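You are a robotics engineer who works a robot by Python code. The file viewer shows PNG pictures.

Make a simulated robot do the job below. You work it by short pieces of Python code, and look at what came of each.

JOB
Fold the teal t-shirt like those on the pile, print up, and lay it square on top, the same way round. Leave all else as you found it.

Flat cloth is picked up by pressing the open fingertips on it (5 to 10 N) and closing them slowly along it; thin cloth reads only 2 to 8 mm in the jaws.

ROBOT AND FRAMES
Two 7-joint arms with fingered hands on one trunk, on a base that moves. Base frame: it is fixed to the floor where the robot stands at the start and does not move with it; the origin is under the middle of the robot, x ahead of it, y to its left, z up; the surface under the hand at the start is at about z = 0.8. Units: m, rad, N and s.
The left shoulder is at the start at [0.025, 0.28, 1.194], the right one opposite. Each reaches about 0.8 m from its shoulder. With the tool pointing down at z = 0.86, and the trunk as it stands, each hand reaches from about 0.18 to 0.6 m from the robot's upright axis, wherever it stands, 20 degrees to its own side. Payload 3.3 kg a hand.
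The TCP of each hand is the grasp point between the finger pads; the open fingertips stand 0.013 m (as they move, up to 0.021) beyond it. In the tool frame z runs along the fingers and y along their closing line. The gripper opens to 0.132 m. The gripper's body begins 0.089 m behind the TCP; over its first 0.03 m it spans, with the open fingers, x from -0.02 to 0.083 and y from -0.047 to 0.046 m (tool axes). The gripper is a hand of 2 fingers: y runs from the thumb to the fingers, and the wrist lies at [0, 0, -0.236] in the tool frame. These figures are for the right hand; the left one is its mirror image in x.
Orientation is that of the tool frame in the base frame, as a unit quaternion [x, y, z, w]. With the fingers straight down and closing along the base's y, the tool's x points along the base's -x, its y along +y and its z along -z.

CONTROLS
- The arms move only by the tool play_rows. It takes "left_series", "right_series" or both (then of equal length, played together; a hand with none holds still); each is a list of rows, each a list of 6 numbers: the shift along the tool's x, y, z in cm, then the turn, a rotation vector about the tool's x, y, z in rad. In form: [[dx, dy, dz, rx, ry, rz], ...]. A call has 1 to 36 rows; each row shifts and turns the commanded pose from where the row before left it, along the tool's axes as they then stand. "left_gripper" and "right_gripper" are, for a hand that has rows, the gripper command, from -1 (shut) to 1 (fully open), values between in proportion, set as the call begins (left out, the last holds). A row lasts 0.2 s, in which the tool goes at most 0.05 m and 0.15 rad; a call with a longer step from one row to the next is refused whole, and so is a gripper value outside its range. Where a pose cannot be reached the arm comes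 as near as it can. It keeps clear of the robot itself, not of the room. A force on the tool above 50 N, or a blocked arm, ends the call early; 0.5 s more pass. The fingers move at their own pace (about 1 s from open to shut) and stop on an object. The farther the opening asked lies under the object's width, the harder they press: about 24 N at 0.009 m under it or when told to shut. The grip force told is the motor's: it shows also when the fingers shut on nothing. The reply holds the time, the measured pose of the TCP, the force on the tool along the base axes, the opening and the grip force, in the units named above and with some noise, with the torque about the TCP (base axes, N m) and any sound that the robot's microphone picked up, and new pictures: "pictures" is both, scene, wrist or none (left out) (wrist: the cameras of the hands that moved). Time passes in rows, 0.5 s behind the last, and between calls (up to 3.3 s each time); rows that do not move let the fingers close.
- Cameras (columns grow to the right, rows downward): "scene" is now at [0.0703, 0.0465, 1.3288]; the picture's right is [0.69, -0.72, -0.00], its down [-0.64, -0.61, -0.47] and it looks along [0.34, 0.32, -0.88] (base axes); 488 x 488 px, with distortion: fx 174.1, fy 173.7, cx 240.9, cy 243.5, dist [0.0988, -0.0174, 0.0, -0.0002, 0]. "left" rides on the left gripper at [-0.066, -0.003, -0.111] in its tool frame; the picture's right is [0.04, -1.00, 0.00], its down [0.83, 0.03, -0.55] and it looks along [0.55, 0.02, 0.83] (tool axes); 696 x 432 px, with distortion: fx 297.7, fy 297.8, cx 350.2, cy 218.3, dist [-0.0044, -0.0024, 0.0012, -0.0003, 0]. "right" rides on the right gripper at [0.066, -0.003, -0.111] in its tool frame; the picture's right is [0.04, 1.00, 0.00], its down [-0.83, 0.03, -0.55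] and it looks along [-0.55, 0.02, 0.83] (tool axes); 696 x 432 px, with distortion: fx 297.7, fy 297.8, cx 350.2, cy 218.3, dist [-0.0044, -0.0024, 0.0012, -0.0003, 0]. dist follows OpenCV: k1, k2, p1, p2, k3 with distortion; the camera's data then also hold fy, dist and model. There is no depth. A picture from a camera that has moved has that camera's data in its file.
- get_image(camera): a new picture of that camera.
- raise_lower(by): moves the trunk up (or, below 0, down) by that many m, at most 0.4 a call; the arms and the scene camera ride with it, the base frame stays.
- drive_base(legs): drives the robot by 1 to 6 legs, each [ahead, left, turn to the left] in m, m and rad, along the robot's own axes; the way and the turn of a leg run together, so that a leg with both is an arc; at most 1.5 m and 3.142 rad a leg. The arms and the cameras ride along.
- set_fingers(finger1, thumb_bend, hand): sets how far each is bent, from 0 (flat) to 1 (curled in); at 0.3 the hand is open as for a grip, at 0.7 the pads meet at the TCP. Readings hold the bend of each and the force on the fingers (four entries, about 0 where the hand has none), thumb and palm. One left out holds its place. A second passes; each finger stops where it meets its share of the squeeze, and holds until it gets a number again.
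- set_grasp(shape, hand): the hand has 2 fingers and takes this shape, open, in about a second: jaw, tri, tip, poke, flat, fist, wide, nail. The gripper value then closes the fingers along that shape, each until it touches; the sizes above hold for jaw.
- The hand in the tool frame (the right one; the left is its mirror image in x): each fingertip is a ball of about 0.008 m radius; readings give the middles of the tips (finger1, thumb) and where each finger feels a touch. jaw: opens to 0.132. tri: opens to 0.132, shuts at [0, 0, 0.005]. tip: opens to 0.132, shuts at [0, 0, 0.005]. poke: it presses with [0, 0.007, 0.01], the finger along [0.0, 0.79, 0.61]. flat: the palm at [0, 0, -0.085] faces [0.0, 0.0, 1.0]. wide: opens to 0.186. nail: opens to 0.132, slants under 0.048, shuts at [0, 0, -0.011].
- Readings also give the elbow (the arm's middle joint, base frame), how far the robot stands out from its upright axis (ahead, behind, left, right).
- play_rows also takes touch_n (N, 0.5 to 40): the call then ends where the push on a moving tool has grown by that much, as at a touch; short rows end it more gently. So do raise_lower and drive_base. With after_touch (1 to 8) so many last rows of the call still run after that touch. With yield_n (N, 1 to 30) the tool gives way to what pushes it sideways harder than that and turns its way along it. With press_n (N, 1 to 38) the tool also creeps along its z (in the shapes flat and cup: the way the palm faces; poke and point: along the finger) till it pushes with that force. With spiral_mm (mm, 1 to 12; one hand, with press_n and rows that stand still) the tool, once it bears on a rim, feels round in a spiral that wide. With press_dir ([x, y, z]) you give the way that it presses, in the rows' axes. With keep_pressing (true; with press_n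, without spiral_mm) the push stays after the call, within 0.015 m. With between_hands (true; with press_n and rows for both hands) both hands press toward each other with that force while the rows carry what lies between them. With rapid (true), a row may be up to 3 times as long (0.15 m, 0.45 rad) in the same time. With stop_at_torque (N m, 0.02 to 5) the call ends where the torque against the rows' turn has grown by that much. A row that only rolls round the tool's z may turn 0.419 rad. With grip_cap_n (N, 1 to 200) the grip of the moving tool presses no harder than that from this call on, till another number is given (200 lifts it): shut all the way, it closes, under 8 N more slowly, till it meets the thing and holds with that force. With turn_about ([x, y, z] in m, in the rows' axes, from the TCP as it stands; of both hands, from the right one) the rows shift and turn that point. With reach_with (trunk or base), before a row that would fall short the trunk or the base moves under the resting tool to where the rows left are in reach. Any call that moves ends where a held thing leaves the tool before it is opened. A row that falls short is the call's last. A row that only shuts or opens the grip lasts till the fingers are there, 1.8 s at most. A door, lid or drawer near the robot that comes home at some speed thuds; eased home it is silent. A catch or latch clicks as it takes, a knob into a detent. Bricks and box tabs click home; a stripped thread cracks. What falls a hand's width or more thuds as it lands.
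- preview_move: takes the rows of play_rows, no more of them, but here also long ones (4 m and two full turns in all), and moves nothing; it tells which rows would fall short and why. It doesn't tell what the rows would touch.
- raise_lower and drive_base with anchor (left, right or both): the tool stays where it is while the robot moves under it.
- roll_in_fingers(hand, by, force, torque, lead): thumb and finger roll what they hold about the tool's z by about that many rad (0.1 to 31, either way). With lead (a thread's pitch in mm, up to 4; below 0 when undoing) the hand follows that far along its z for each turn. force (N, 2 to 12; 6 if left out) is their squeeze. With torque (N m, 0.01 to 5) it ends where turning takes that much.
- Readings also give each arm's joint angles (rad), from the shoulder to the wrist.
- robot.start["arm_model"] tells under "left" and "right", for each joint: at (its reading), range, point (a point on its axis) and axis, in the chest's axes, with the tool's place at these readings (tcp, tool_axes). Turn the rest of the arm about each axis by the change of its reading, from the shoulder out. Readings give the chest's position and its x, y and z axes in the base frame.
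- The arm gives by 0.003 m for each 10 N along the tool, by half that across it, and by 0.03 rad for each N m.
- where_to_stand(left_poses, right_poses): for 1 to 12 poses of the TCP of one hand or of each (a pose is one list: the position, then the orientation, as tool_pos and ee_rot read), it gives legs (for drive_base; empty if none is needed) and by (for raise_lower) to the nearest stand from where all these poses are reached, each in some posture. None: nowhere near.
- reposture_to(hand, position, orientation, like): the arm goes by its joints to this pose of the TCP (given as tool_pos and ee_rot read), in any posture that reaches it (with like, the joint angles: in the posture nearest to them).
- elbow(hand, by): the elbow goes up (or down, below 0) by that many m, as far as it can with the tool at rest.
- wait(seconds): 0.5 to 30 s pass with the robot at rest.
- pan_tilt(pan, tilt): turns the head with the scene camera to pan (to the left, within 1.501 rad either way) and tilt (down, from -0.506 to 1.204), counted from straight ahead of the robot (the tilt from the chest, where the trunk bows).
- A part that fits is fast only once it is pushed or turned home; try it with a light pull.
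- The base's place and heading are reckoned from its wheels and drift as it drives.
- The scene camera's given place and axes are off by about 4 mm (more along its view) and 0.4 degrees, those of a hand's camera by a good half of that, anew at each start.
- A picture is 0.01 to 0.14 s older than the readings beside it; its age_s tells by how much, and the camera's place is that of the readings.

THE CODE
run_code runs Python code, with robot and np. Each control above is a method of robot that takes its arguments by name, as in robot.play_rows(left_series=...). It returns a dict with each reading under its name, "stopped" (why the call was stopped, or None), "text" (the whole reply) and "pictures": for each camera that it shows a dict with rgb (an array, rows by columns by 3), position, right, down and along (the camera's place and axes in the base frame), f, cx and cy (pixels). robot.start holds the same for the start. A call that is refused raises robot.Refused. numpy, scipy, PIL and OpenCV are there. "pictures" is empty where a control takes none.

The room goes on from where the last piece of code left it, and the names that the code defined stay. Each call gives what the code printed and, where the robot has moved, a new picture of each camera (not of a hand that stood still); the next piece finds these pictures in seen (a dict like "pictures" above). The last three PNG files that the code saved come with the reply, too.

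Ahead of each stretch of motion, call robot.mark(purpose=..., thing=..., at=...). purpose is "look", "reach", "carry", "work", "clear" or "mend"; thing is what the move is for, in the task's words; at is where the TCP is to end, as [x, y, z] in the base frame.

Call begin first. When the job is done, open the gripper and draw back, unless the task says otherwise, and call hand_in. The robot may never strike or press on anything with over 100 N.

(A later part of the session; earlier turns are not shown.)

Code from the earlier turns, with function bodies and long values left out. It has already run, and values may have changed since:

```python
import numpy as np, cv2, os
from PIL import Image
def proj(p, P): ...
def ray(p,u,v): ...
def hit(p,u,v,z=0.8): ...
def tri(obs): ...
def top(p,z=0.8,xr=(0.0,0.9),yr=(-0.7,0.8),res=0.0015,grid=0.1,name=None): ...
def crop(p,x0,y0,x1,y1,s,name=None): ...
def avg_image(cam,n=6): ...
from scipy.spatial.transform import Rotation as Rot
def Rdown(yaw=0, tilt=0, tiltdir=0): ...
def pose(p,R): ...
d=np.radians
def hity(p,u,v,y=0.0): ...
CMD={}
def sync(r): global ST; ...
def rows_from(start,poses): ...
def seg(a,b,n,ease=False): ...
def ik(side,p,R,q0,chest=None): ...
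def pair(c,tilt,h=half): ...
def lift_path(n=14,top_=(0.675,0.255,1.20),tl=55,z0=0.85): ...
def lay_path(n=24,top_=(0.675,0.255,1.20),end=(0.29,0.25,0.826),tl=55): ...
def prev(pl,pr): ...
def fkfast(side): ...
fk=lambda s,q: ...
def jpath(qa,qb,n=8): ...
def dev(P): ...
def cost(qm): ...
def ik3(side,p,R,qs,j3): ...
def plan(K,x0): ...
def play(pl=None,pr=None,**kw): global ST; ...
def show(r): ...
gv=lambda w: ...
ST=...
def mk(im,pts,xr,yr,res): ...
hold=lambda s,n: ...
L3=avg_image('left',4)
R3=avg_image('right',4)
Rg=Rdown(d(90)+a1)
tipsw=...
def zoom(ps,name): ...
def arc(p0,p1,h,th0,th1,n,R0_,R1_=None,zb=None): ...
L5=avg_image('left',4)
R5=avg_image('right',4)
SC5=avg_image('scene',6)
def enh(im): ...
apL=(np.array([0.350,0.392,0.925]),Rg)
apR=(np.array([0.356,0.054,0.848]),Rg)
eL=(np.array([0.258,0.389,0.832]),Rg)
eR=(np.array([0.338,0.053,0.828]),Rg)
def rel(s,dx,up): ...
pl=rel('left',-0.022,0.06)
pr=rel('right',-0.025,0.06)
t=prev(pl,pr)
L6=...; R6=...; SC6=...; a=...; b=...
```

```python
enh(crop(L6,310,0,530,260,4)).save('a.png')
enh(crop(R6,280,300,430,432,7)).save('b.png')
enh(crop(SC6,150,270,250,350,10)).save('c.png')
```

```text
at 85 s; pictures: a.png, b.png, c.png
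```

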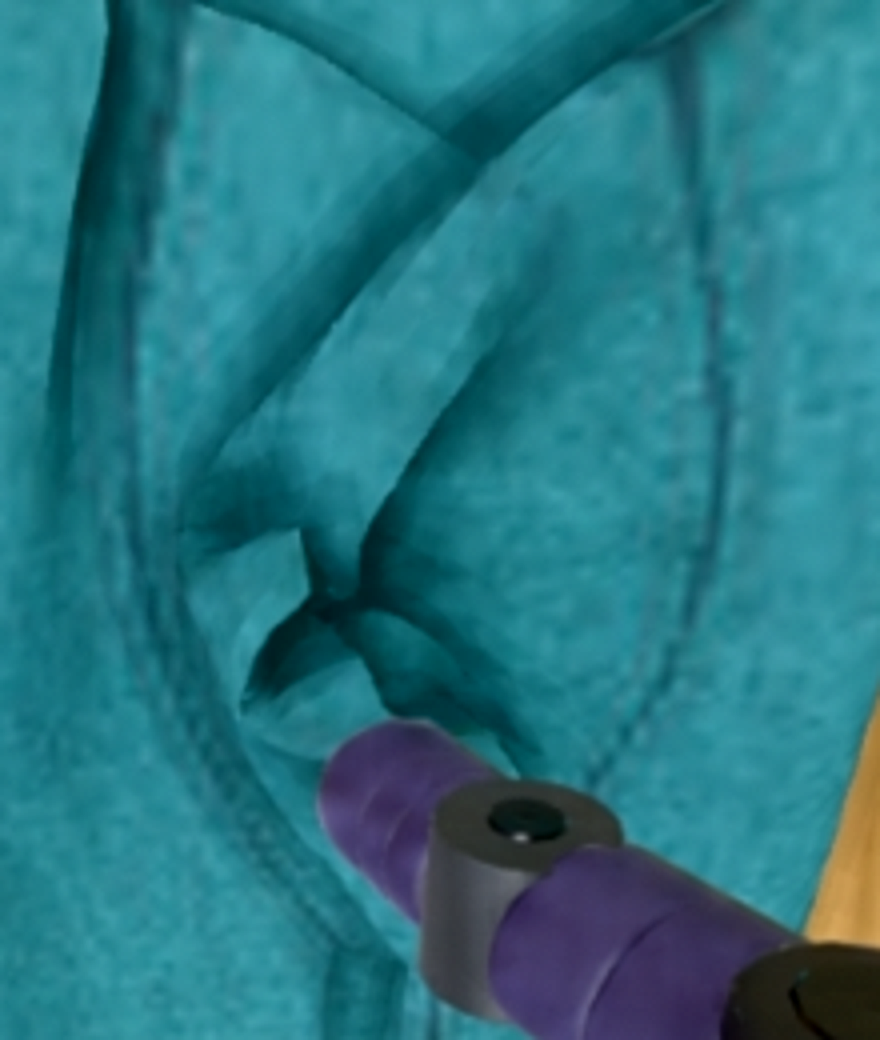

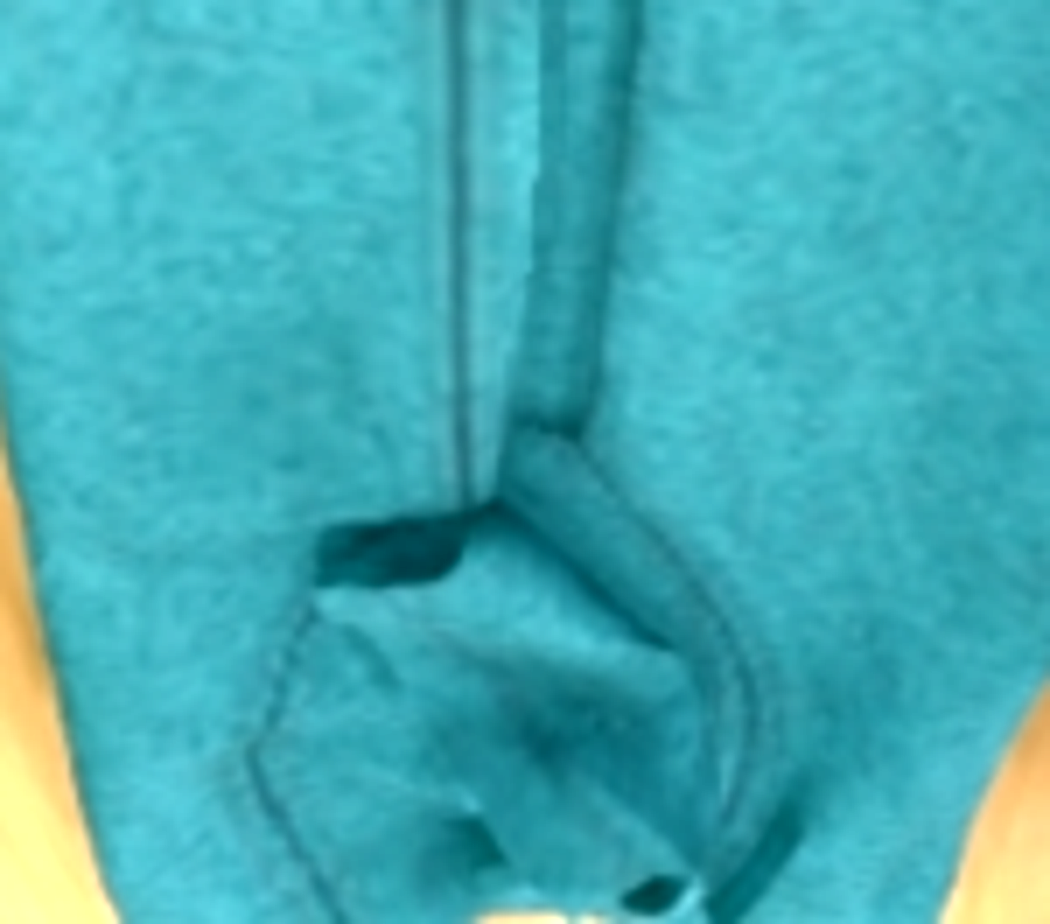

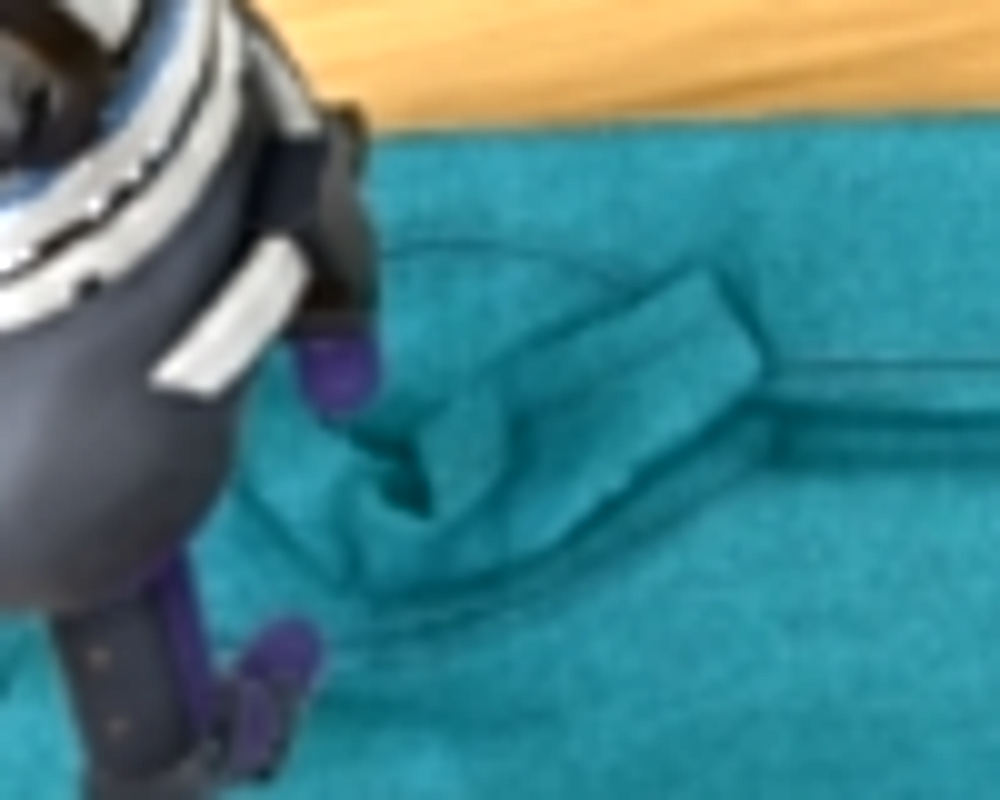

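```python
print('prow',tri([(L6,310+243/4,710/4),(SC6,150+430/10-.5,270+517/10-.5)]))
print('strip corner',tri([(R6,280+318/7,300+590/7),(SC6,150+705/10-.5,270+268/10-.5)]))
print('armpit',tri([(R6,280+497/7,300+505/7),(SC6,150+768/10-.5,270+378/10-.5)]))
print('sleeve1 armpit',tri([(R6,280+578/7,300+432/7),(L6,310+335/4,950/4),(SC6,150+770/10-.5,270+468/10-.5)]))
print('curl',tri([(R6,344,112),(L6,408,416)]))
RH=Rdown(d(114),d(35),d(114))
hR=(np.array([0.349,0.372,0.835]),RH); sL=(np.array([0.303,0.392,0.835]),Rg)
pl=seg(CMD['left'],(sL[0]+[0,0,0.04],Rg),6)+seg((sL[0]+[0,0,0.04],Rg),sL,3); pr=seg(CMD['right'],(hR[0]+[0,-0.02,0.04],RH),6)+seg((hR[0]+[0,-0.02,0.04],RH),hR,3)
pl+=seg(sL,(np.array([0.213,0.378,0.828]),Rg),4); pr+=[hR]*4
print(prev(pl,pr))
```

```text
prow (array([0.24872518, 0.37786281, 0.84818367]), [array([1.6, 0.7]), array([-0.2,  0.5])])
strip corner (array([0.31605293, 0.32572761, 0.828173  ]), [array([-1.3,  0.7]), array([0.1, 0.6])])
armpit (array([0.28956955, 0.3068226 , 0.82364352]), [array([-1.8,  0.9]), array([0.2, 0.9])])
sleeve1 armpit (array([0.27401573, 0.30568524, 0.81073662]), [array([0.5, 0.3]), array([ 1.3, -0.3]), array([0.2, 0.3])])
curl (array([0.31688833, 0.0282865 , 0.82932227]), [array([ 1. , -0.1]), array([ 0.4, -0. ])])
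every row is in reach
left fingertips at the last pose, as now bent (base frame): [[0.186, 0.375, 0.82], [0.239, 0.378, 0.82]]
right fingertips at the last pose, as now bent (base frame): [[0.322, 0.363, 0.826], [0.371, 0.385, 0.826]]
at 85 s; pictures: scene
```

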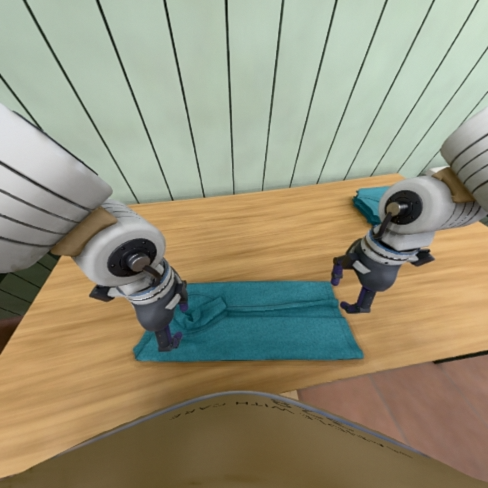

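```python
robot.mark(purpose="mend",thing="teal t-shirt, smooth the curled flap edge and sleeve",at=[0.349,0.372,0.822])
A=(np.array([0.352,0.040,0.850]),Rg); B=(np.array([0.347,0.040,0.828]),Rg); Cc=(np.array([0.295,0.055,0.828]),Rg); D=(np.array([0.305,0.11,0.875]),Rg)
E=(hR[0]+[0,-0.015,0.035],RH); F=(hR[0]+[0,0,-0.005],RH)
pr=seg(CMD['right'],A,4)+seg(A,B,2)+seg(B,Cc,6)+seg(Cc,D,3)+seg(D,E,9,True)+seg(E,F,3)
up=(np.array([0.301,0.394,0.872]),Rg)
pl=hold('left',15)+seg(CMD['left'],up,9,True)+seg(up,(np.array([0.301,0.394,0.845]),Rg),3)
t=prev(pl,pr); print(t)
if 'every row' in t:
    r=play(pl,pr,left_gripper=-0.97,right_gripper=-0.97)
    Rv=CMD['right'][1].inv().apply([0,0,-1.0])
    r=play(None,hold('right',6),press_n=3,press_dir=[float(v) for v in Rv],keep_pressing=True,pictures='both')
    enh(top(r['pictures']['scene'],0.81,(0.1,0.5),(-0.1,0.65),0.0007,0.05)).save('b.png')
```

```text
every row is in reach
left fingertips at the last pose, as now bent (base frame): [[0.274, 0.392, 0.837], [0.327, 0.395, 0.837]]
right fingertips at the last pose, as now bent (base frame): [[0.322, 0.363, 0.821], [0.371, 0.384, 0.822]]
t 91.1 stopped: None
  left [0.301, 0.3938, 0.8429] err [ 0.     -0.0002 -0.0021] 0.009 F [0.6, -0.1, -0.1] w 0.0002 g 24.4 [[-0.0004, 0.0054, 0.0046], [0.0001, -0.0036, 0.0043]] [2.058, 0.204, -1.902, 2.178, -1.133, 0.209, 0.401]
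  right [0.3493, 0.3682, 0.8241] err [ 0.0003 -0.0038 -0.0059] 0.005 F [-0.2, -0.3, 0.2] w 0.0003 g 24.2 [[-0.0004, 0.0041, 0.0049], [-0.0005, -0.0052, 0.0035]] [1.754, -0.007, -1.92, 1.478, -0.651, 0.389, -0.305]
["left joints allow a turn about the tool's z of: [3.316, -2.618]", "right joints allow a turn about the tool's z of: [3.665, -3.142]"]
t 92.7 stopped: None
  left [0.301, 0.3933, 0.8418] err [ 0.     -0.0007 -0.0032] 0.009 F [0.1, -0.6, -0.2] w 0.0002 g 24.3 [[-0.0004, 0.0054, 0.0046], [0.0001, -0.0036, 0.0043]] [2.056, 0.202, -1.902, 2.175, -1.133, 0.209, 0.401]
  right [0.3511, 0.3687, 0.82] err [0. 0. 0.] 0.0 F [-0.5, -0.2, 1.5] w 0.0003 g 24.0 [[-0.0004, 0.0041, 0.0049], [-0.0005, -0.0052, 0.0035]] [1.742, -0.012, -1.927, 1.47, -0.646, 0.384, -0.314]
["right joints allow a turn about the tool's z of: [3.665, -3.142]"]
at 93 s; pictures: scene, right, left, b.png
```

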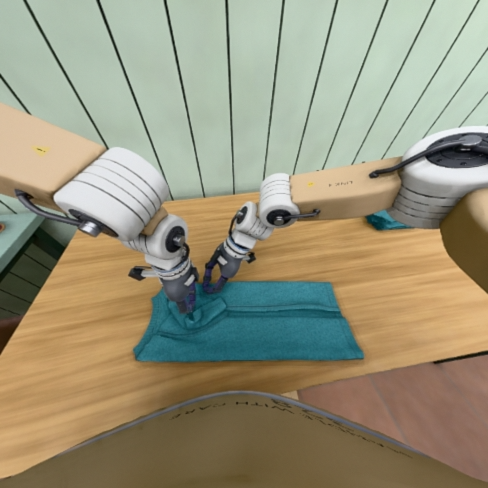

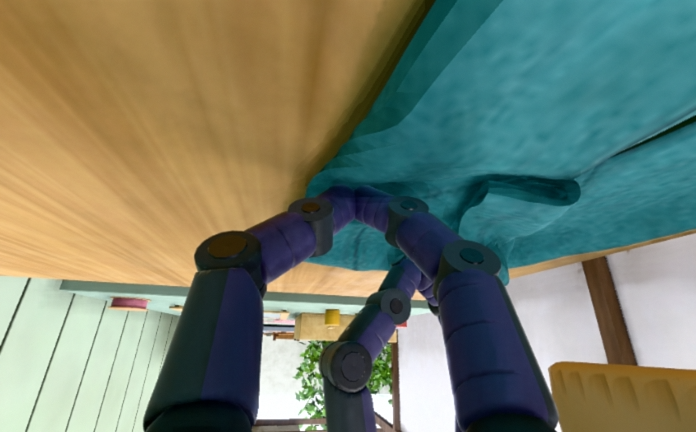

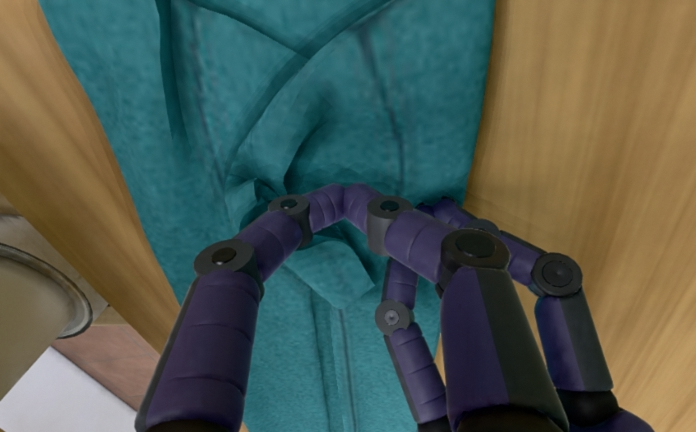

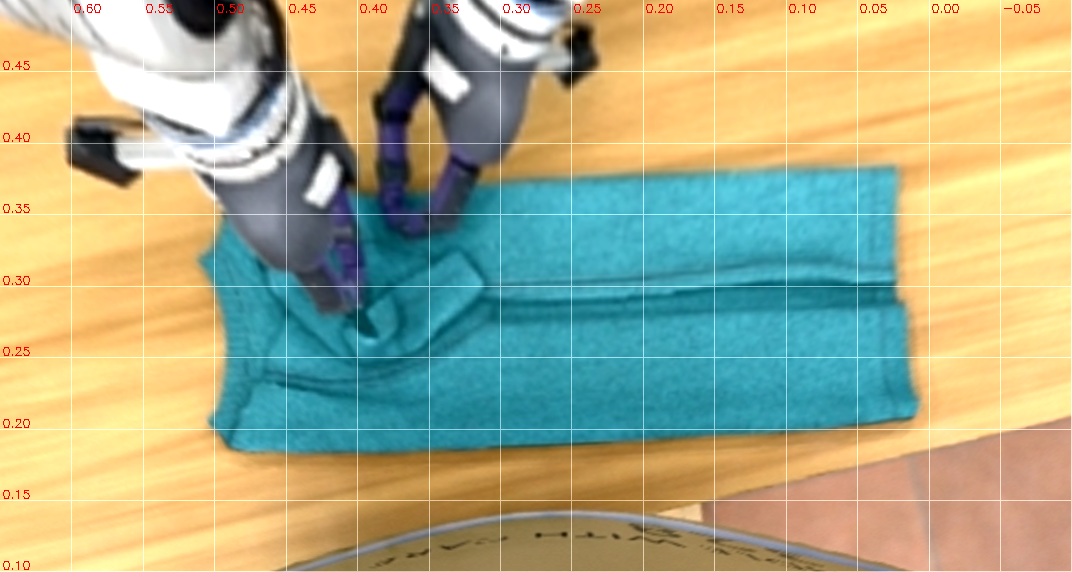

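```python
robot.mark(purpose="mend",thing="teal t-shirt, stroke the sleeve flat",at=[0.212,0.380,0.83])
A=(np.array([0.298,0.392,0.832]),Rg); B=(np.array([0.212,0.380,0.830]),Rg); D=(np.array([0.215,0.38,0.875]),Rg)
pl=seg(CMD['left'],A,2)+seg(A,B,12)+seg(B,D,3)
t=prev(pl,None); print(t)
if 'every row' in t:
    r=play(pl,None,pictures='both')
    L7=avg_image('left',3); R7=avg_image('right',3); SC7=avg_image('scene',5)
    enh(top(SC7,0.815,(0.1,0.5),(0.1,0.6),0.0005,0.05)).save('b.png'); enh(crop(L7,250,0,620,380,3)).save('a.png'); enh(crop(R7,380,120,696,330,3)).save('c.png')
```

```text
every row is in reach
left fingertips at the last pose, as now bent (base frame): [[0.21, 0.379, 0.867], [0.219, 0.38, 0.868]]
t 96.6 stopped: None
  left [0.2151, 0.3786, 0.8712] err [ 0.0001 -0.0014 -0.0038] 0.007 F [-0.2, -1.5, 0.2] w 0.0002 g 24.2 [[-0.0004, 0.0054, 0.0046], [0.0001, -0.0036, 0.0043]] [2.166, 0.103, -1.716, 2.47, -1.091, 0.257, 0.841]
  right [0.3512, 0.3683, 0.8196] err [ 0.0001 -0.0004 -0.0004] 0.003 F [-0.4, -0.2, 3.2] w 0.0003 g 23.9 [[-0.0004, 0.0041, 0.0049], [-0.0005, -0.0052, 0.0035]] [1.742, -0.01, -1.927, 1.468, -0.646, 0.386, -0.314]
["left joints allow a turn about the tool's z of: [3.84, -1.222]"]
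at 97 s; pictures: scene, left, b.png, a.png, c.png
```

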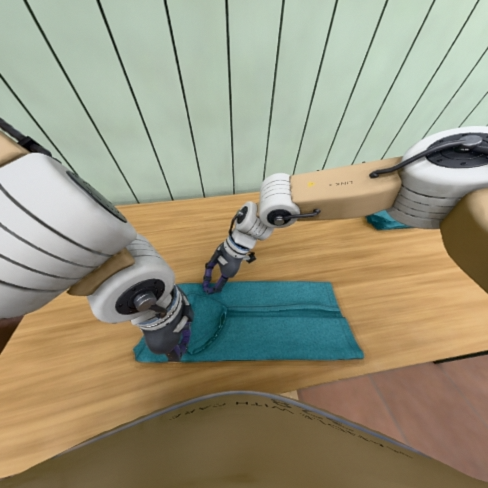

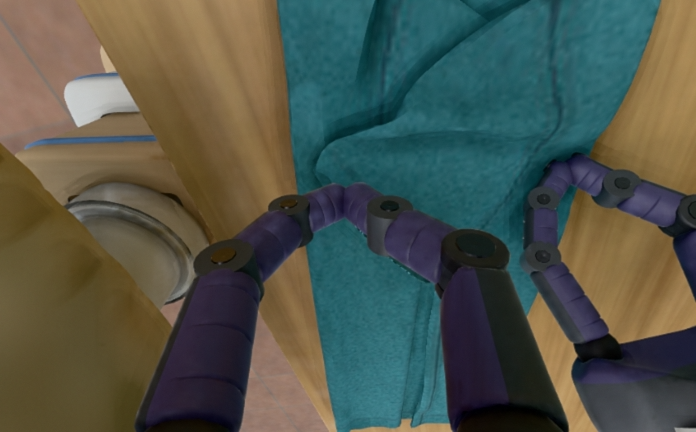

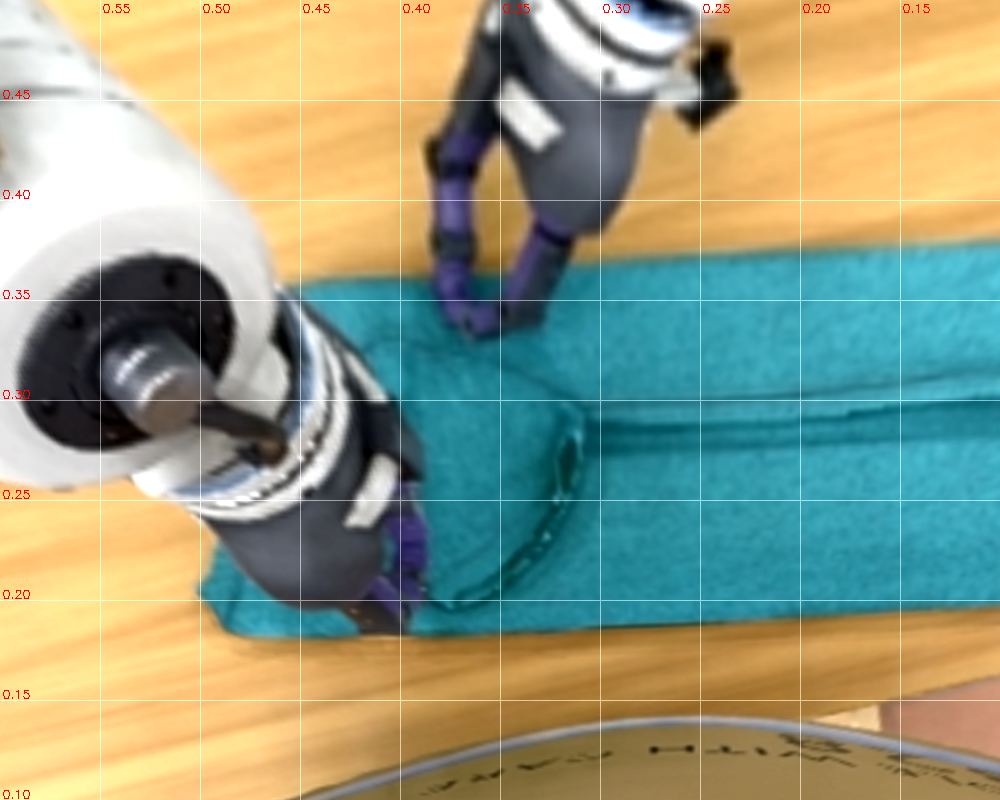

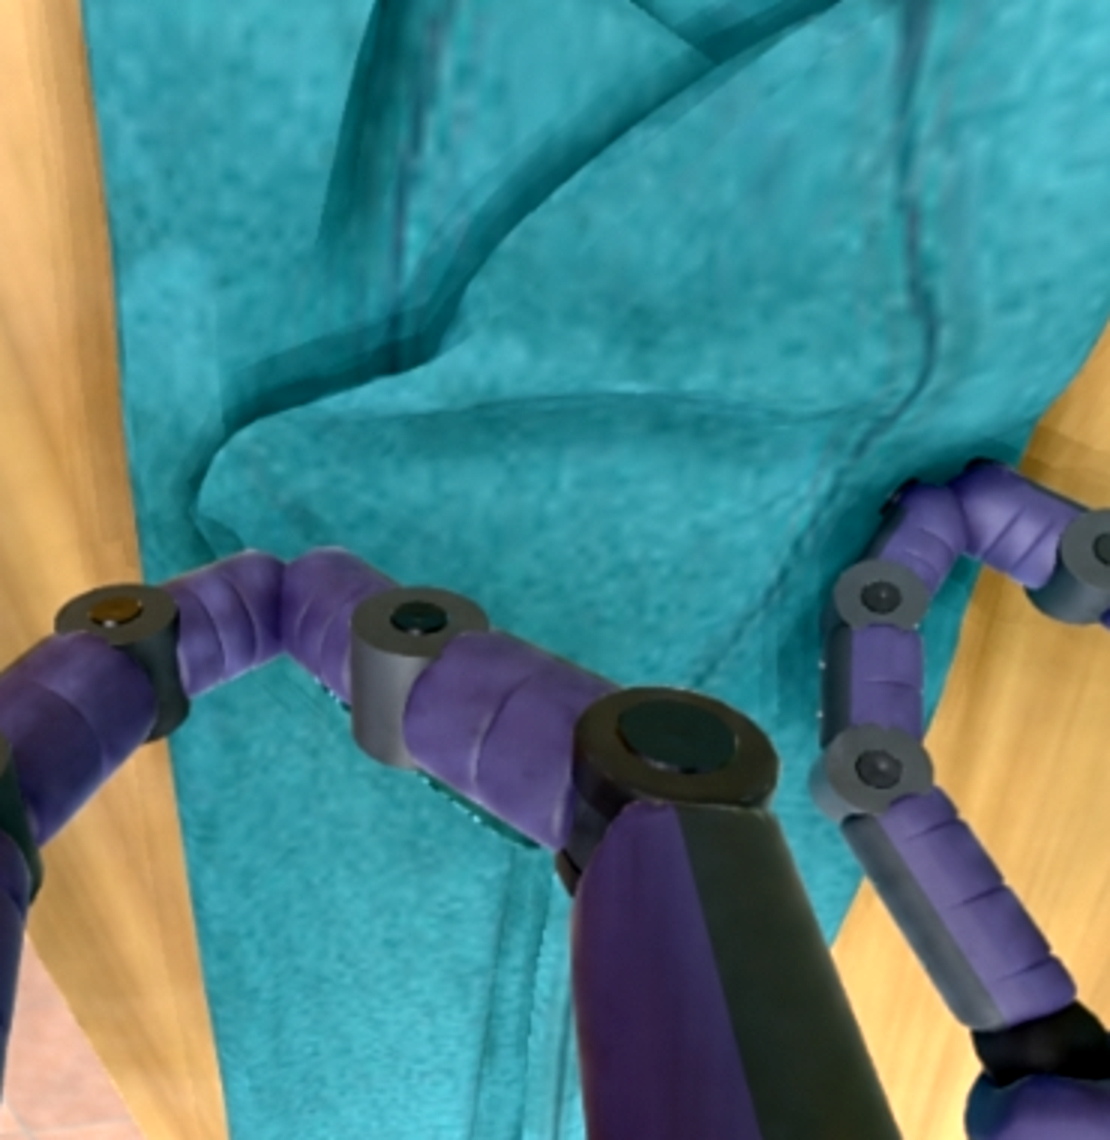

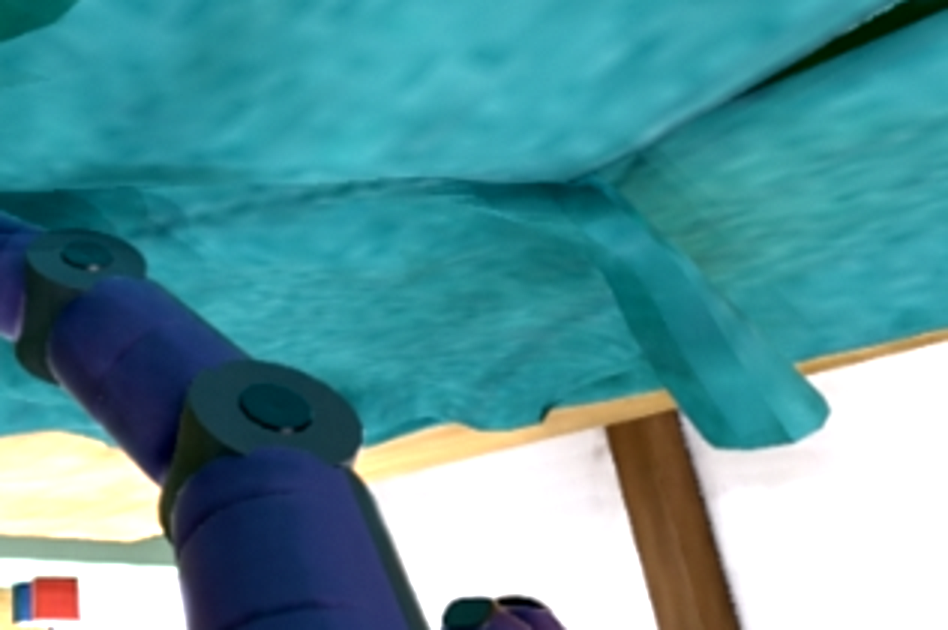

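```python
def rebase(T,B):
    cx,cy,ch=ST['robot x, y, heading']; Rz=Rot.from_euler('z',ch-B[2])
    return (Rz.apply(np.array(T[0])-[B[0],B[1],0])+[cx,cy,0],Rz*T[1])
def test(seq,n=4):
    # seq: list of (base,left,right)
    pl=[];pr=[];a,b=CMD['left'],CMD['right']
    for k,(B,tl,tr) in enumerate(seq):
        tl,tr=rebase(tl,B),rebase(tr,B); m=n if k else 6
        pl+=seg(a,tl,m); pr+=seg(b,tr,m); a,b=tl,tr
    t=prev(pl,pr); return ' | '.join(l[:230] for l in t.split('\n') if 'fingertips' not in l)
H=lambda p,yaw,t=0,az=0:(np.array(p,float),Rdown(d(yaw),d(t),d(az)))
for bx in(-0.08,-0.11):
  for tL,tR in((12,20),(18,28)):
    B1=(bx,0.09,0.035);B2=(bx,0.25,0.035)
    seq=[(B1,H([0.358,0.046,0.88],3,tL,3),H([0.222,0.04,0.88],3,tR,3)),
         (B1,H([0.358,0.046,0.815],3,tL,3),H([0.222,0.04,0.815],3,tR,3)),
         (B1,H([0.352,0.16,0.97],3,tL,3),H([0.216,0.154,0.97],3,tR,25)),
         (B2,H([0.335,0.47,0.84],3,5,3),H([0.2,0.464,0.84],3,tR,55)),
         (B2,H([0.35,0.28,0.82],3,tL,3),H([0.21,0.274,0.82],3,tR,3))]
    print(bx,tL,tR,test(seq))
```

```text
-0.08 12 20 left hand would fall short: row 5, 6, 7, 8, 9, 10, 11 (row 5: the arm would meet the robot's body; short by 0.04 m and 0.227 rad; the last pose is in reach with the trunk moved by -0.2 m; with reach_with the robot looks for a plac | right hand would fall short: row 15, 16, 17, 18, 19, 20, 21, 22 (row 15: the arm would meet the robot's body; short by 0.042 m and 0.035 rad; the last pose is in reach with the trunk moved by 0.1 m; with reach_with the robot looks
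-0.08 18 28 left hand would fall short: row 5, 6, 7, 8, 9, 10, 11 (row 5: the arm would meet the robot's body; short by 0.047 m and 0.262 rad; the last pose is in reach with the trunk moved by -0.2 m; with reach_with the robot looks for a pla | right hand would fall short: row 6, 7, 8, 9, 10, 11, 12, 13, 14, 15, 16, 17, 18, 19, 20, 21, 22 (row 6: the arm would meet the robot's body; short by 0.028 m and 0.314 rad; the last pose is in reach with the trunk moved by 0.1 m; 
-0.11 12 20 left hand would fall short: row 5, 6, 7, 8, 9, 10, 11, 12 (row 5: the arm would meet the robot's body; short by 0.052 m and 0.262 rad; the last pose is in reach with the trunk moved by -0.15 m; with reach_with the robot looks for  | right hand would fall short: row 15, 16, 17, 18, 19, 20, 21, 22 (row 15: the arm would meet the robot's body; short by 0.036 m and 0.035 rad; the last pose is in reach with the trunk moved by -0.1 m; with reach_with the robot look
-0.11 18 28 left hand would fall short: row 4, 5, 6, 7, 8, 9, 10, 11 (row 4: the arm would meet the robot's body; short by 0.009 m and 0.052 rad; the last pose is in reach with the trunk moved by -0.15 m; with reach_with the robot looks for a | right hand would fall short: row 15, 16, 17, 18, 19, 20, 21, 22 (row 15: the arm would meet the robot's body; short by 0.033 m and 0.035 rad; the last pose is in reach with the trunk moved by 0.05 m; with reach_with the robot look
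at 97 s; pictures: scene
```

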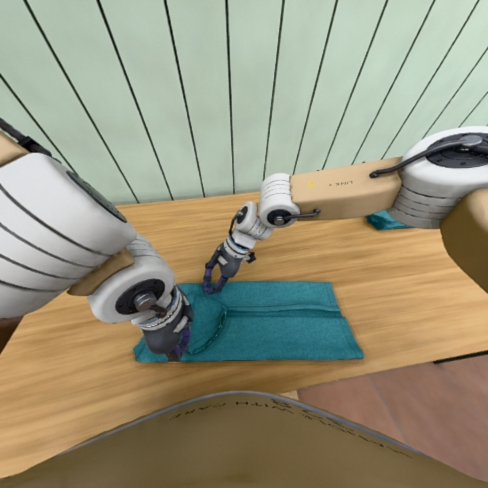

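```python
import re
Z=(0,0,0)
def short(t):
    o=[]
    for l in t.split(' | '):
        m=re.search(r'^(\w+) hand would fall short: row ([\d, ]+) \(row \d+: ([^;]*); short by ([\d.]+) m and ([\d.]+)',l)
        o.append(f"{m[1][0]}[{m[2].split(',')[0]}-{m[2].split(',')[-1].strip()}] {m[3][-12:]} {m[4]}/{m[5]}" if m else 'ok')
    return ' '.join(o)
NL=H([0.35,0.33,0.9],60); NR=H([0.35,-0.33,0.9],60)
for x in(0.3,0.38,0.46):
    for t in (0,20):
        print('L',x,t,[short(test([(Z,NL,NR),(Z,H([x,y,0.82],0,t),NR)])) for y in(0.1,0.05,0,-0.05,-0.1)])
        print('R',x,t,[short(test([(Z,NL,NR),(Z,NL,H([x,y,0.82],0,t))])) for y in(-0.05,0,0.05,0.1,0.15,0.2)])
```

```text
L 0.3 0 ['ok', 'ok', 'ok', "l[10-10] robot's body 0.038/0.105", "l[10-10] robot's body 0.084/0.192"]
R 0.3 0 ['ok', 'ok', "r[10-10] robot's body 0.024/0.07", "r[10-10] robot's body 0.071/0.175", "r[10-10] robot's body 0.122/0.262", "r[9-10] robot's body 0.041/0.087"]
L 0.3 20 ['ok', 'ok', "l[10-10] robot's body 0.034/0.105", "l[10-10] robot's body 0.072/0.209", "l[9-10] robot's body 0.011/0.035"]
R 0.3 20 ['ok', "r[10-10] robot's body 0.021/0.07", "r[10-10] robot's body 0.059/0.157", "r[10-10] robot's body 0.098/0.244", "r[9-10] robot's body 0.017/0.035", "r[9-10] robot's body 0.044/0.087"]
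L 0.38 0 ['ok', 'ok', 'ok', "l[10-10] robot's body 0.047/0.122", "l[10-10] robot's body 0.096/0.227"]
R 0.38 0 ['ok', 'ok', "r[10-10] robot's body 0.032/0.087", "r[10-10] robot's body 0.084/0.192", "r[9-10] robot's body 0.01/0.017", "r[9-10] robot's body 0.049/0.087"]
L 0.38 20 ['ok', 'ok', 'ok', "l[10-10] robot's body 0.056/0.157", "l[10-10] robot's body 0.109/0.262"]
R 0.38 20 ['ok', 'ok', "r[10-10] robot's body 0.033/0.087", "r[10-10] robot's body 0.072/0.175", "r[10-10] robot's body 0.121/0.262", "r[9-10] robot's body 0.034/0.07"]
L 0.46 0 ['ok', 'ok', "l[10-10] robot's body 0.035/0.105", "l[10-10] robot's body 0.077/0.192", "l[9-10] robot's body 0.009/0.017"]
R 0.46 0 ['ok', "r[10-10] robot's body 0.024/0.07", "r[10-10] robot's body 0.068/0.175", "r[10-10] robot's body 0.114/0.262", "r[9-10] robot's body 0.035/0.07", "r[9-10] robot's body 0.072/0.14"]
L 0.46 20 ['ok', 'ok', 'ok', "l[10-10] robot's body 0.062/0.157", "l[10-10] robot's body 0.111/0.262"]
R 0.46 20 ['ok', 'ok', "r[10-10] robot's body 0.031/0.087", "r[10-10] robot's body 0.074/0.175", "r[10-10] robot's body 0.126/0.262", "r[9-10] robot's body 0.037/0.07"]
at 97 s; pictures: scene
```

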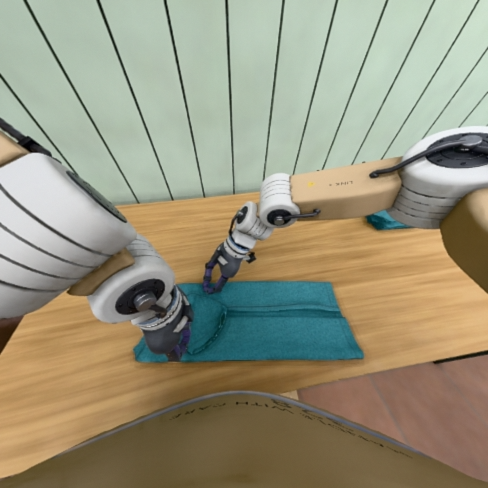

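```python
def rel(P,B): return Rot.from_euler('z',-B[2]).apply(np.array(P)-[B[0],B[1],0])
B_=(-0.025,0.2616,0.032)
for nm,o in dict(frontleft=[(R3,440,335),(L3,207,170)],frontright=[(R3,425,228),(L3,263,316)],rearleft=[(L3,88,218),(R3,545,300)],rearright=[(R3,597,252),(L3,150,300)]).items():
    X,e=tri(o); print(nm,rel(X,B_).round(3),e)
Image.fromarray(np.hstack([np.array(crop(L3,60,80,330,400,2)),np.array(crop(R3,400,40,670,360,2))])).save('a.png')
B1=(0.053,-0.162,d(50)); B2=(0.041,0.058,d(50))
seq=[(B1,H([0.222,0.04,0.90],183),H([0.358,0.046,0.90],183)),
     (B1,H([0.222,0.04,0.815],183),H([0.358,0.046,0.815],183)),
     (B1,H([0.218,0.11,0.965],183),H([0.354,0.116,0.965],183,12,90)),
     (B2,H([0.20,0.464,0.84],183),H([0.335,0.47,0.84],183,22,90)),
     (B2,H([0.21,0.274,0.88],183),H([0.35,0.28,0.88],183)),
     (B2,H([0.21,0.274,0.82],183),H([0.35,0.28,0.82],183))]
print(short(test([(Z,NL,NR)]+seq)))
print(short(test(seq)))
```

```text
frontleft [0.061 0.128 0.711] [array([1. , 0.4]), array([ 1.6, -0.4])]
frontright [ 0.111 -0.092  0.723] [array([19.5,  6. ]), array([16.7, -4.5])]
rearleft [-0.11   0.062  0.709] [array([ 9.7, -3.2]), array([6.8, 3.9])]
rearright [-0.085 -0.073  0.736] [array([-6.1, -2.4]), array([-4.8,  2.8])]
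ok
ok
at 97 s; pictures: scene, a.png
```

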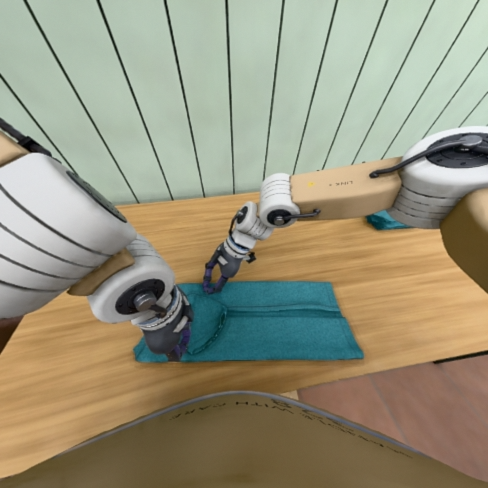

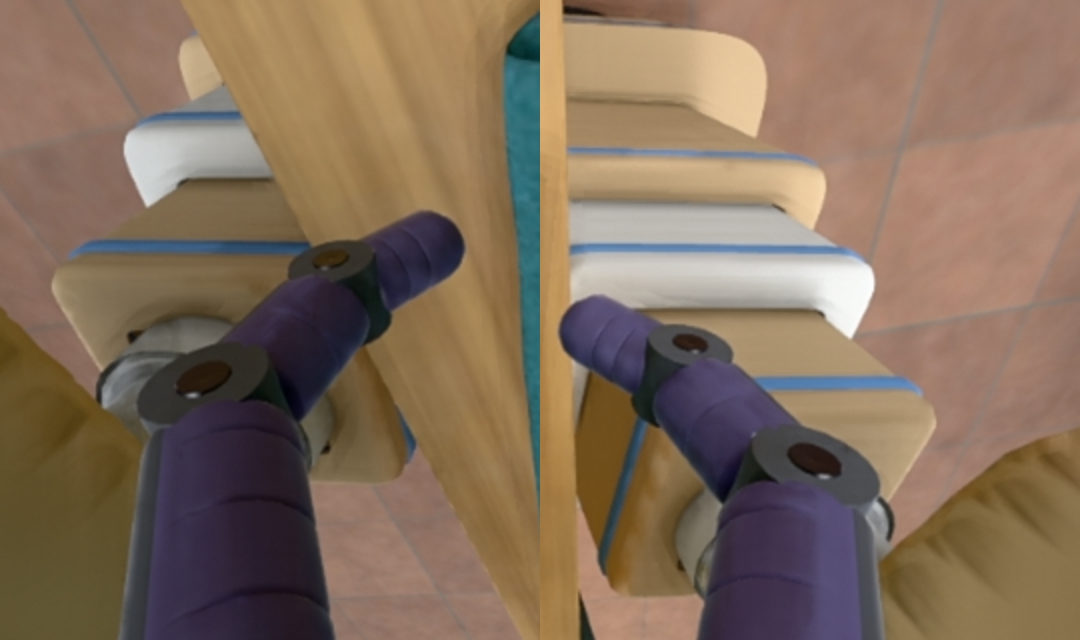

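```python
B3=(0.15,-0.20,d(-18))
def two(c,ang,tl,tr,sp=0.14):
    u=np.array([np.cos(d(ang)),np.sin(d(ang)),0])*sp/2
    return H(np.array(c)+u,ang,*tl),H(np.array(c)-u,ang,*tr)
def relc(B,f,l,z): return [B[0]+f*np.cos(B[2])-l*np.sin(B[2]),B[1]+f*np.sin(B[2])+l*np.cos(B[2]),z]
seq=[(B2,*two([0.28,0.277,0.82],183,(0,0),(0,0))),
     (B2,*two([0.29,0.37,1.0],183,(10,60),(20,80))),
     (B2,*two(relc(B2,0.46,0.02,1.13),150,(35,45),(35,60))),
     (B3,*two([0.685,-0.16,1.13],8,(40,-15),(55,60))),
     (B3,*two([0.70,-0.28,1.0],8,(40,-30),(35,45))),
     (B3,*two([0.715,-0.385,0.885],8,(48,-38),(20,15)))]
for k in range(2,7): print(k,short(test(seq[:k])))
print(short(test([(Z,NL,NR),seq[-1]])), short(test([(Z,NL,NR),seq[-2]])), short(test([(Z,NL,NR),seq[-3]])))
for s in seq:
    o=''
    for k,side in enumerate(('left','right')):
        q,e1,e2=ik(side,*rebase(s[1+k],s[0]),np.array([2.2,0.1,-2.0,1.4,-1.0,0.3,0])); o+=f'{q.round(2)} {e1:.3f} {e2:.2f} | '
    print(o)
```

```text
2 ok
3 ok
4 ok
5 ok
6 ok
ok ok ok
[ 1.96 -0.18 -1.85  1.84 -1.16  0.23  1.2 ] 0.000 0.00 | [ 2.08  0.01 -2.17  1.74 -0.92  0.36 -0.62] 0.000 0.00 | 
[ 2.39  0.02 -1.73  1.74 -1.35  0.56  0.9 ] 0.000 0.00 | [ 2.42  0.05 -2.03  1.6  -0.93  0.47 -0.66] 0.000 0.00 | 
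[ 2.65  0.14 -1.84  1.65 -1.27  0.39  0.15] 0.000 0.00 | [ 2.63  0.01 -1.92  1.46 -1.16  0.45 -0.22] 0.000 0.00 | 
[ 2.71  0.24 -2.43  1.52 -0.85  0.4  -1.44] 0.000 0.00 | [ 2.02 -0.04 -1.33  1.19 -0.92  0.27  1.08] 0.000 0.00 | 
[ 2.35  0.08 -2.42  1.41 -0.6   0.18 -1.24] 0.000 0.00 | [ 2.01  0.04 -1.61  1.28 -1.04  0.24  0.95] 0.000 0.00 | 
[ 1.97 -0.16 -2.55  1.09 -0.34 -0.04 -1.13] 0.000 0.00 | [ 1.91 -0.04 -1.89  1.08 -1.11  0.21  0.75] 0.000 0.00 |
at 97 s; pictures: scene
```

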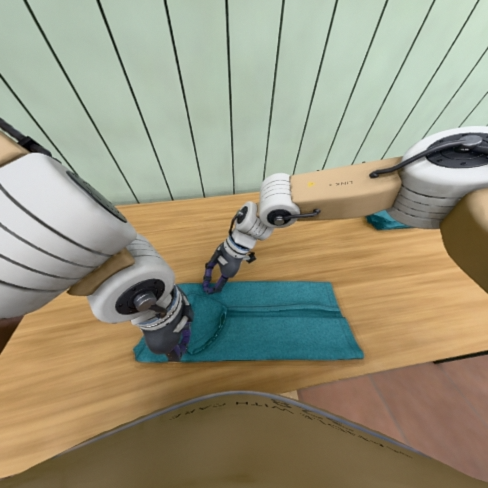

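```python
robot.mark(purpose="mend",thing="teal t-shirt, stroke the sleeve's corner flat",at=[0.252,0.28,0.83])
PRE_L=H([0.222,0.04,0.90],183); PRE_R=H([0.358,0.046,0.90],183)
tl,tr=rebase(PRE_L,B1),rebase(PRE_R,B1); print(tl[0],tr[0])
A=(np.array([0.268,0.362,0.862]),Rg); B=(np.array([0.270,0.356,0.834]),Rg); Cc=(np.array([0.252,0.278,0.830]),Rg); D=(np.array([0.255,0.272,0.86]),Rg)
pl=seg(CMD['left'],A,5,True)+seg(A,B,2)+seg(B,Cc,10)+seg(Cc,D,2)+seg(D,tl,8,True)
U=(CMD['right'][0]+[0.004,-0.012,0.045],CMD['right'][1]); V=(tr[0]+[0.01,-0.03,0],tr[1])
pr=seg(CMD['right'],U,3)+seg(U,V,14,True)+seg(V,tr,10)
t=prev(pl,pr); print(t)
if 'every row' in t:
    r=play(pl,pr,pictures='both')
    SC8=avg_image('scene',5)
    enh(top(SC8,0.812,(0.1,0.5),(-0.05,0.6),0.0006,0.05)).save('b.png')
```

```text
[0.27669743 0.27109749 0.9       ] [0.37216713 0.1740535  0.9       ]
every row is in reach
left fingertips at the last pose, as now bent (base frame): [[0.273, 0.267, 0.892], [0.279, 0.274, 0.893]]
right fingertips at the last pose, as now bent (base frame): [[0.366, 0.171, 0.893], [0.374, 0.178, 0.894]]
t 103.0 stopped: None
  left [0.2758, 0.2716, 0.8971] err [-0.0009  0.0005 -0.0029] 0.005 F [0.3, 0.1, -0.3] w 0.0002 g 24.0 [[-0.0004, 0.0054, 0.0046], [0.0001, -0.0036, 0.0043]] [2.161, -0.164, -1.696, 1.871, -1.194, 0.436, 1.265]
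  right [0.3717, 0.1755, 0.8997] err [-0.0005  0.0014 -0.0003] 0.005 F [-0.9, 0.3, -0.4] w 0.0003 g 23.7 [[-0.0004, 0.0041, 0.0049], [-0.0005, -0.0052, 0.0035]] [2.269, 0.098, -2.04, 1.855, -1.011, 0.506, -0.567]
["left joints allow a turn about the tool's z of: [4.363, -1.745]", "right joints allow a turn about the tool's z of: [3.665, -2.618]"]
at 103 s; pictures: scene, right, left, b.png
```

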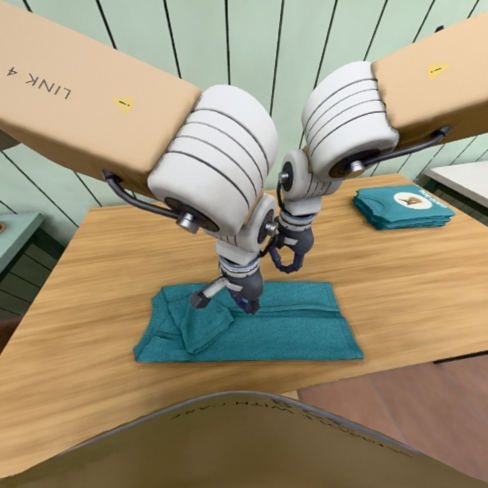

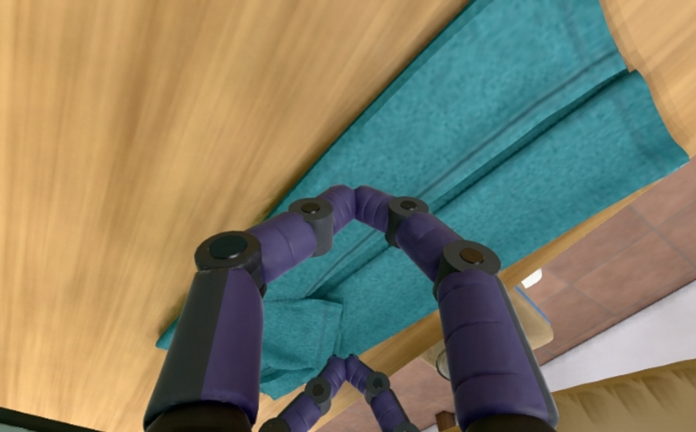

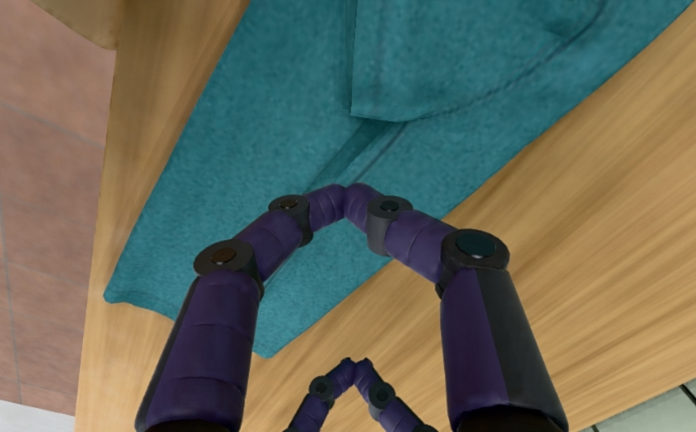

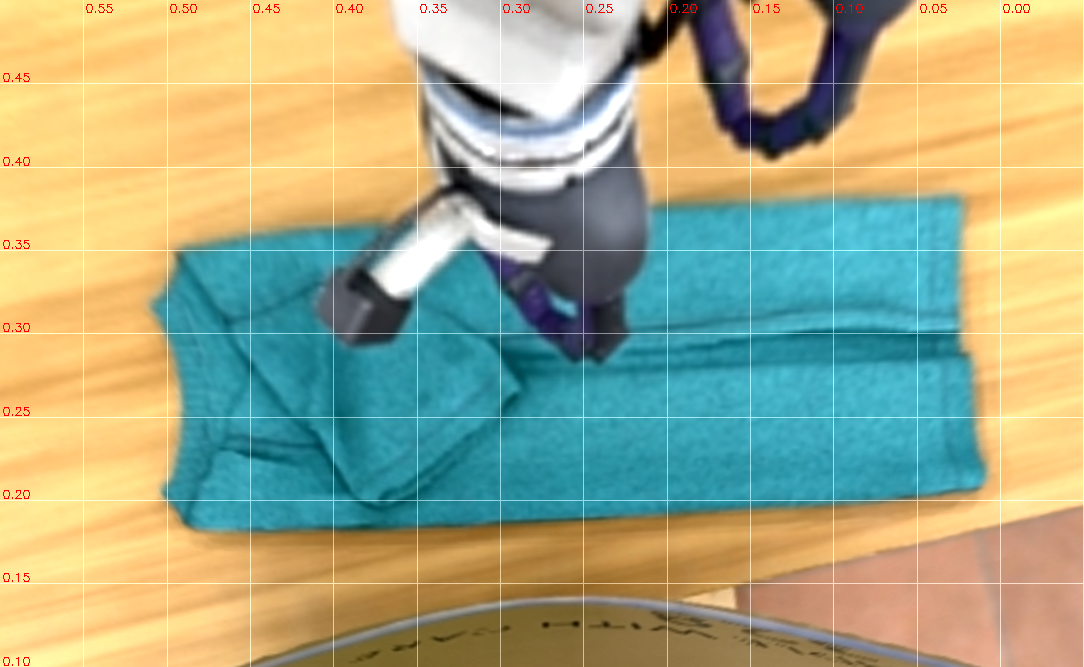

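```python
def leg_to(B):
    cx,cy,ch=ST['robot x, y, heading']; th=B[2]-ch
    v=Rot.from_euler('z',-(ch+th/2)).apply([B[0]-cx,B[1]-cy,0]); k=(th/2)/np.sin(th/2) if abs(th)>1e-6 else 1
    return [float(v[0]*k),float(v[1]*k),float(th)]
def drive(B,**kw):
    lg=leg_to(B); r=robot.drive_base(legs=[lg],**kw); sync(r); print('leg',np.round(lg,3),'->',r['robot x, y, heading'],'want',np.round(B,3)); show(r); return r
robot.mark(purpose="reach",thing="teal t-shirt, hem corners",at=[0.222,0.04,0.90])
r=drive(B1)
L9=avg_image('left',3); R9=avg_image('right',3); SC9=avg_image('scene',4)
xr,yr=(0.13,0.45),(-0.06,0.26)
Image.fromarray(np.hstack([mk(top(p,0.808,xr,yr,0.0005,0.02),tipsw('left')+tipsw('right'),xr,yr,0.0005) for p in(L9,R9)])).save('a.png')
enh(top(SC9,0.81,(0.1,0.5),(-0.05,0.6),0.0006,0.05)).save('b.png')
```

```text
leg [-0.155 -0.41   0.838] -> [0.0623, -0.17, 0.884] want [ 0.053 -0.162  0.873]
t 106.1 stopped: None
  left [0.2284, 0.0359, 0.8969] err [0. 0. 0.] 0.0 F [0.5, 0.0, -0.9] w 0.0002 g 23.8 [[-0.0004, 0.0054, 0.0046], [0.0001, -0.0036, 0.0043]] [2.161, -0.164, -1.698, 1.869, -1.194, 0.436, 1.264]
  right [0.3633, 0.0435, 0.8993] err [0. 0. 0.] 0.0 F [0.1, -0.8, 0.3] w 0.0003 g 23.5 [[-0.0004, 0.0041, 0.0049], [-0.0005, -0.0052, 0.0035]] [2.271, 0.098, -2.039, 1.855, -1.011, 0.508, -0.565]
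at 106 s; pictures: scene, right, left, a.png, b.png
```

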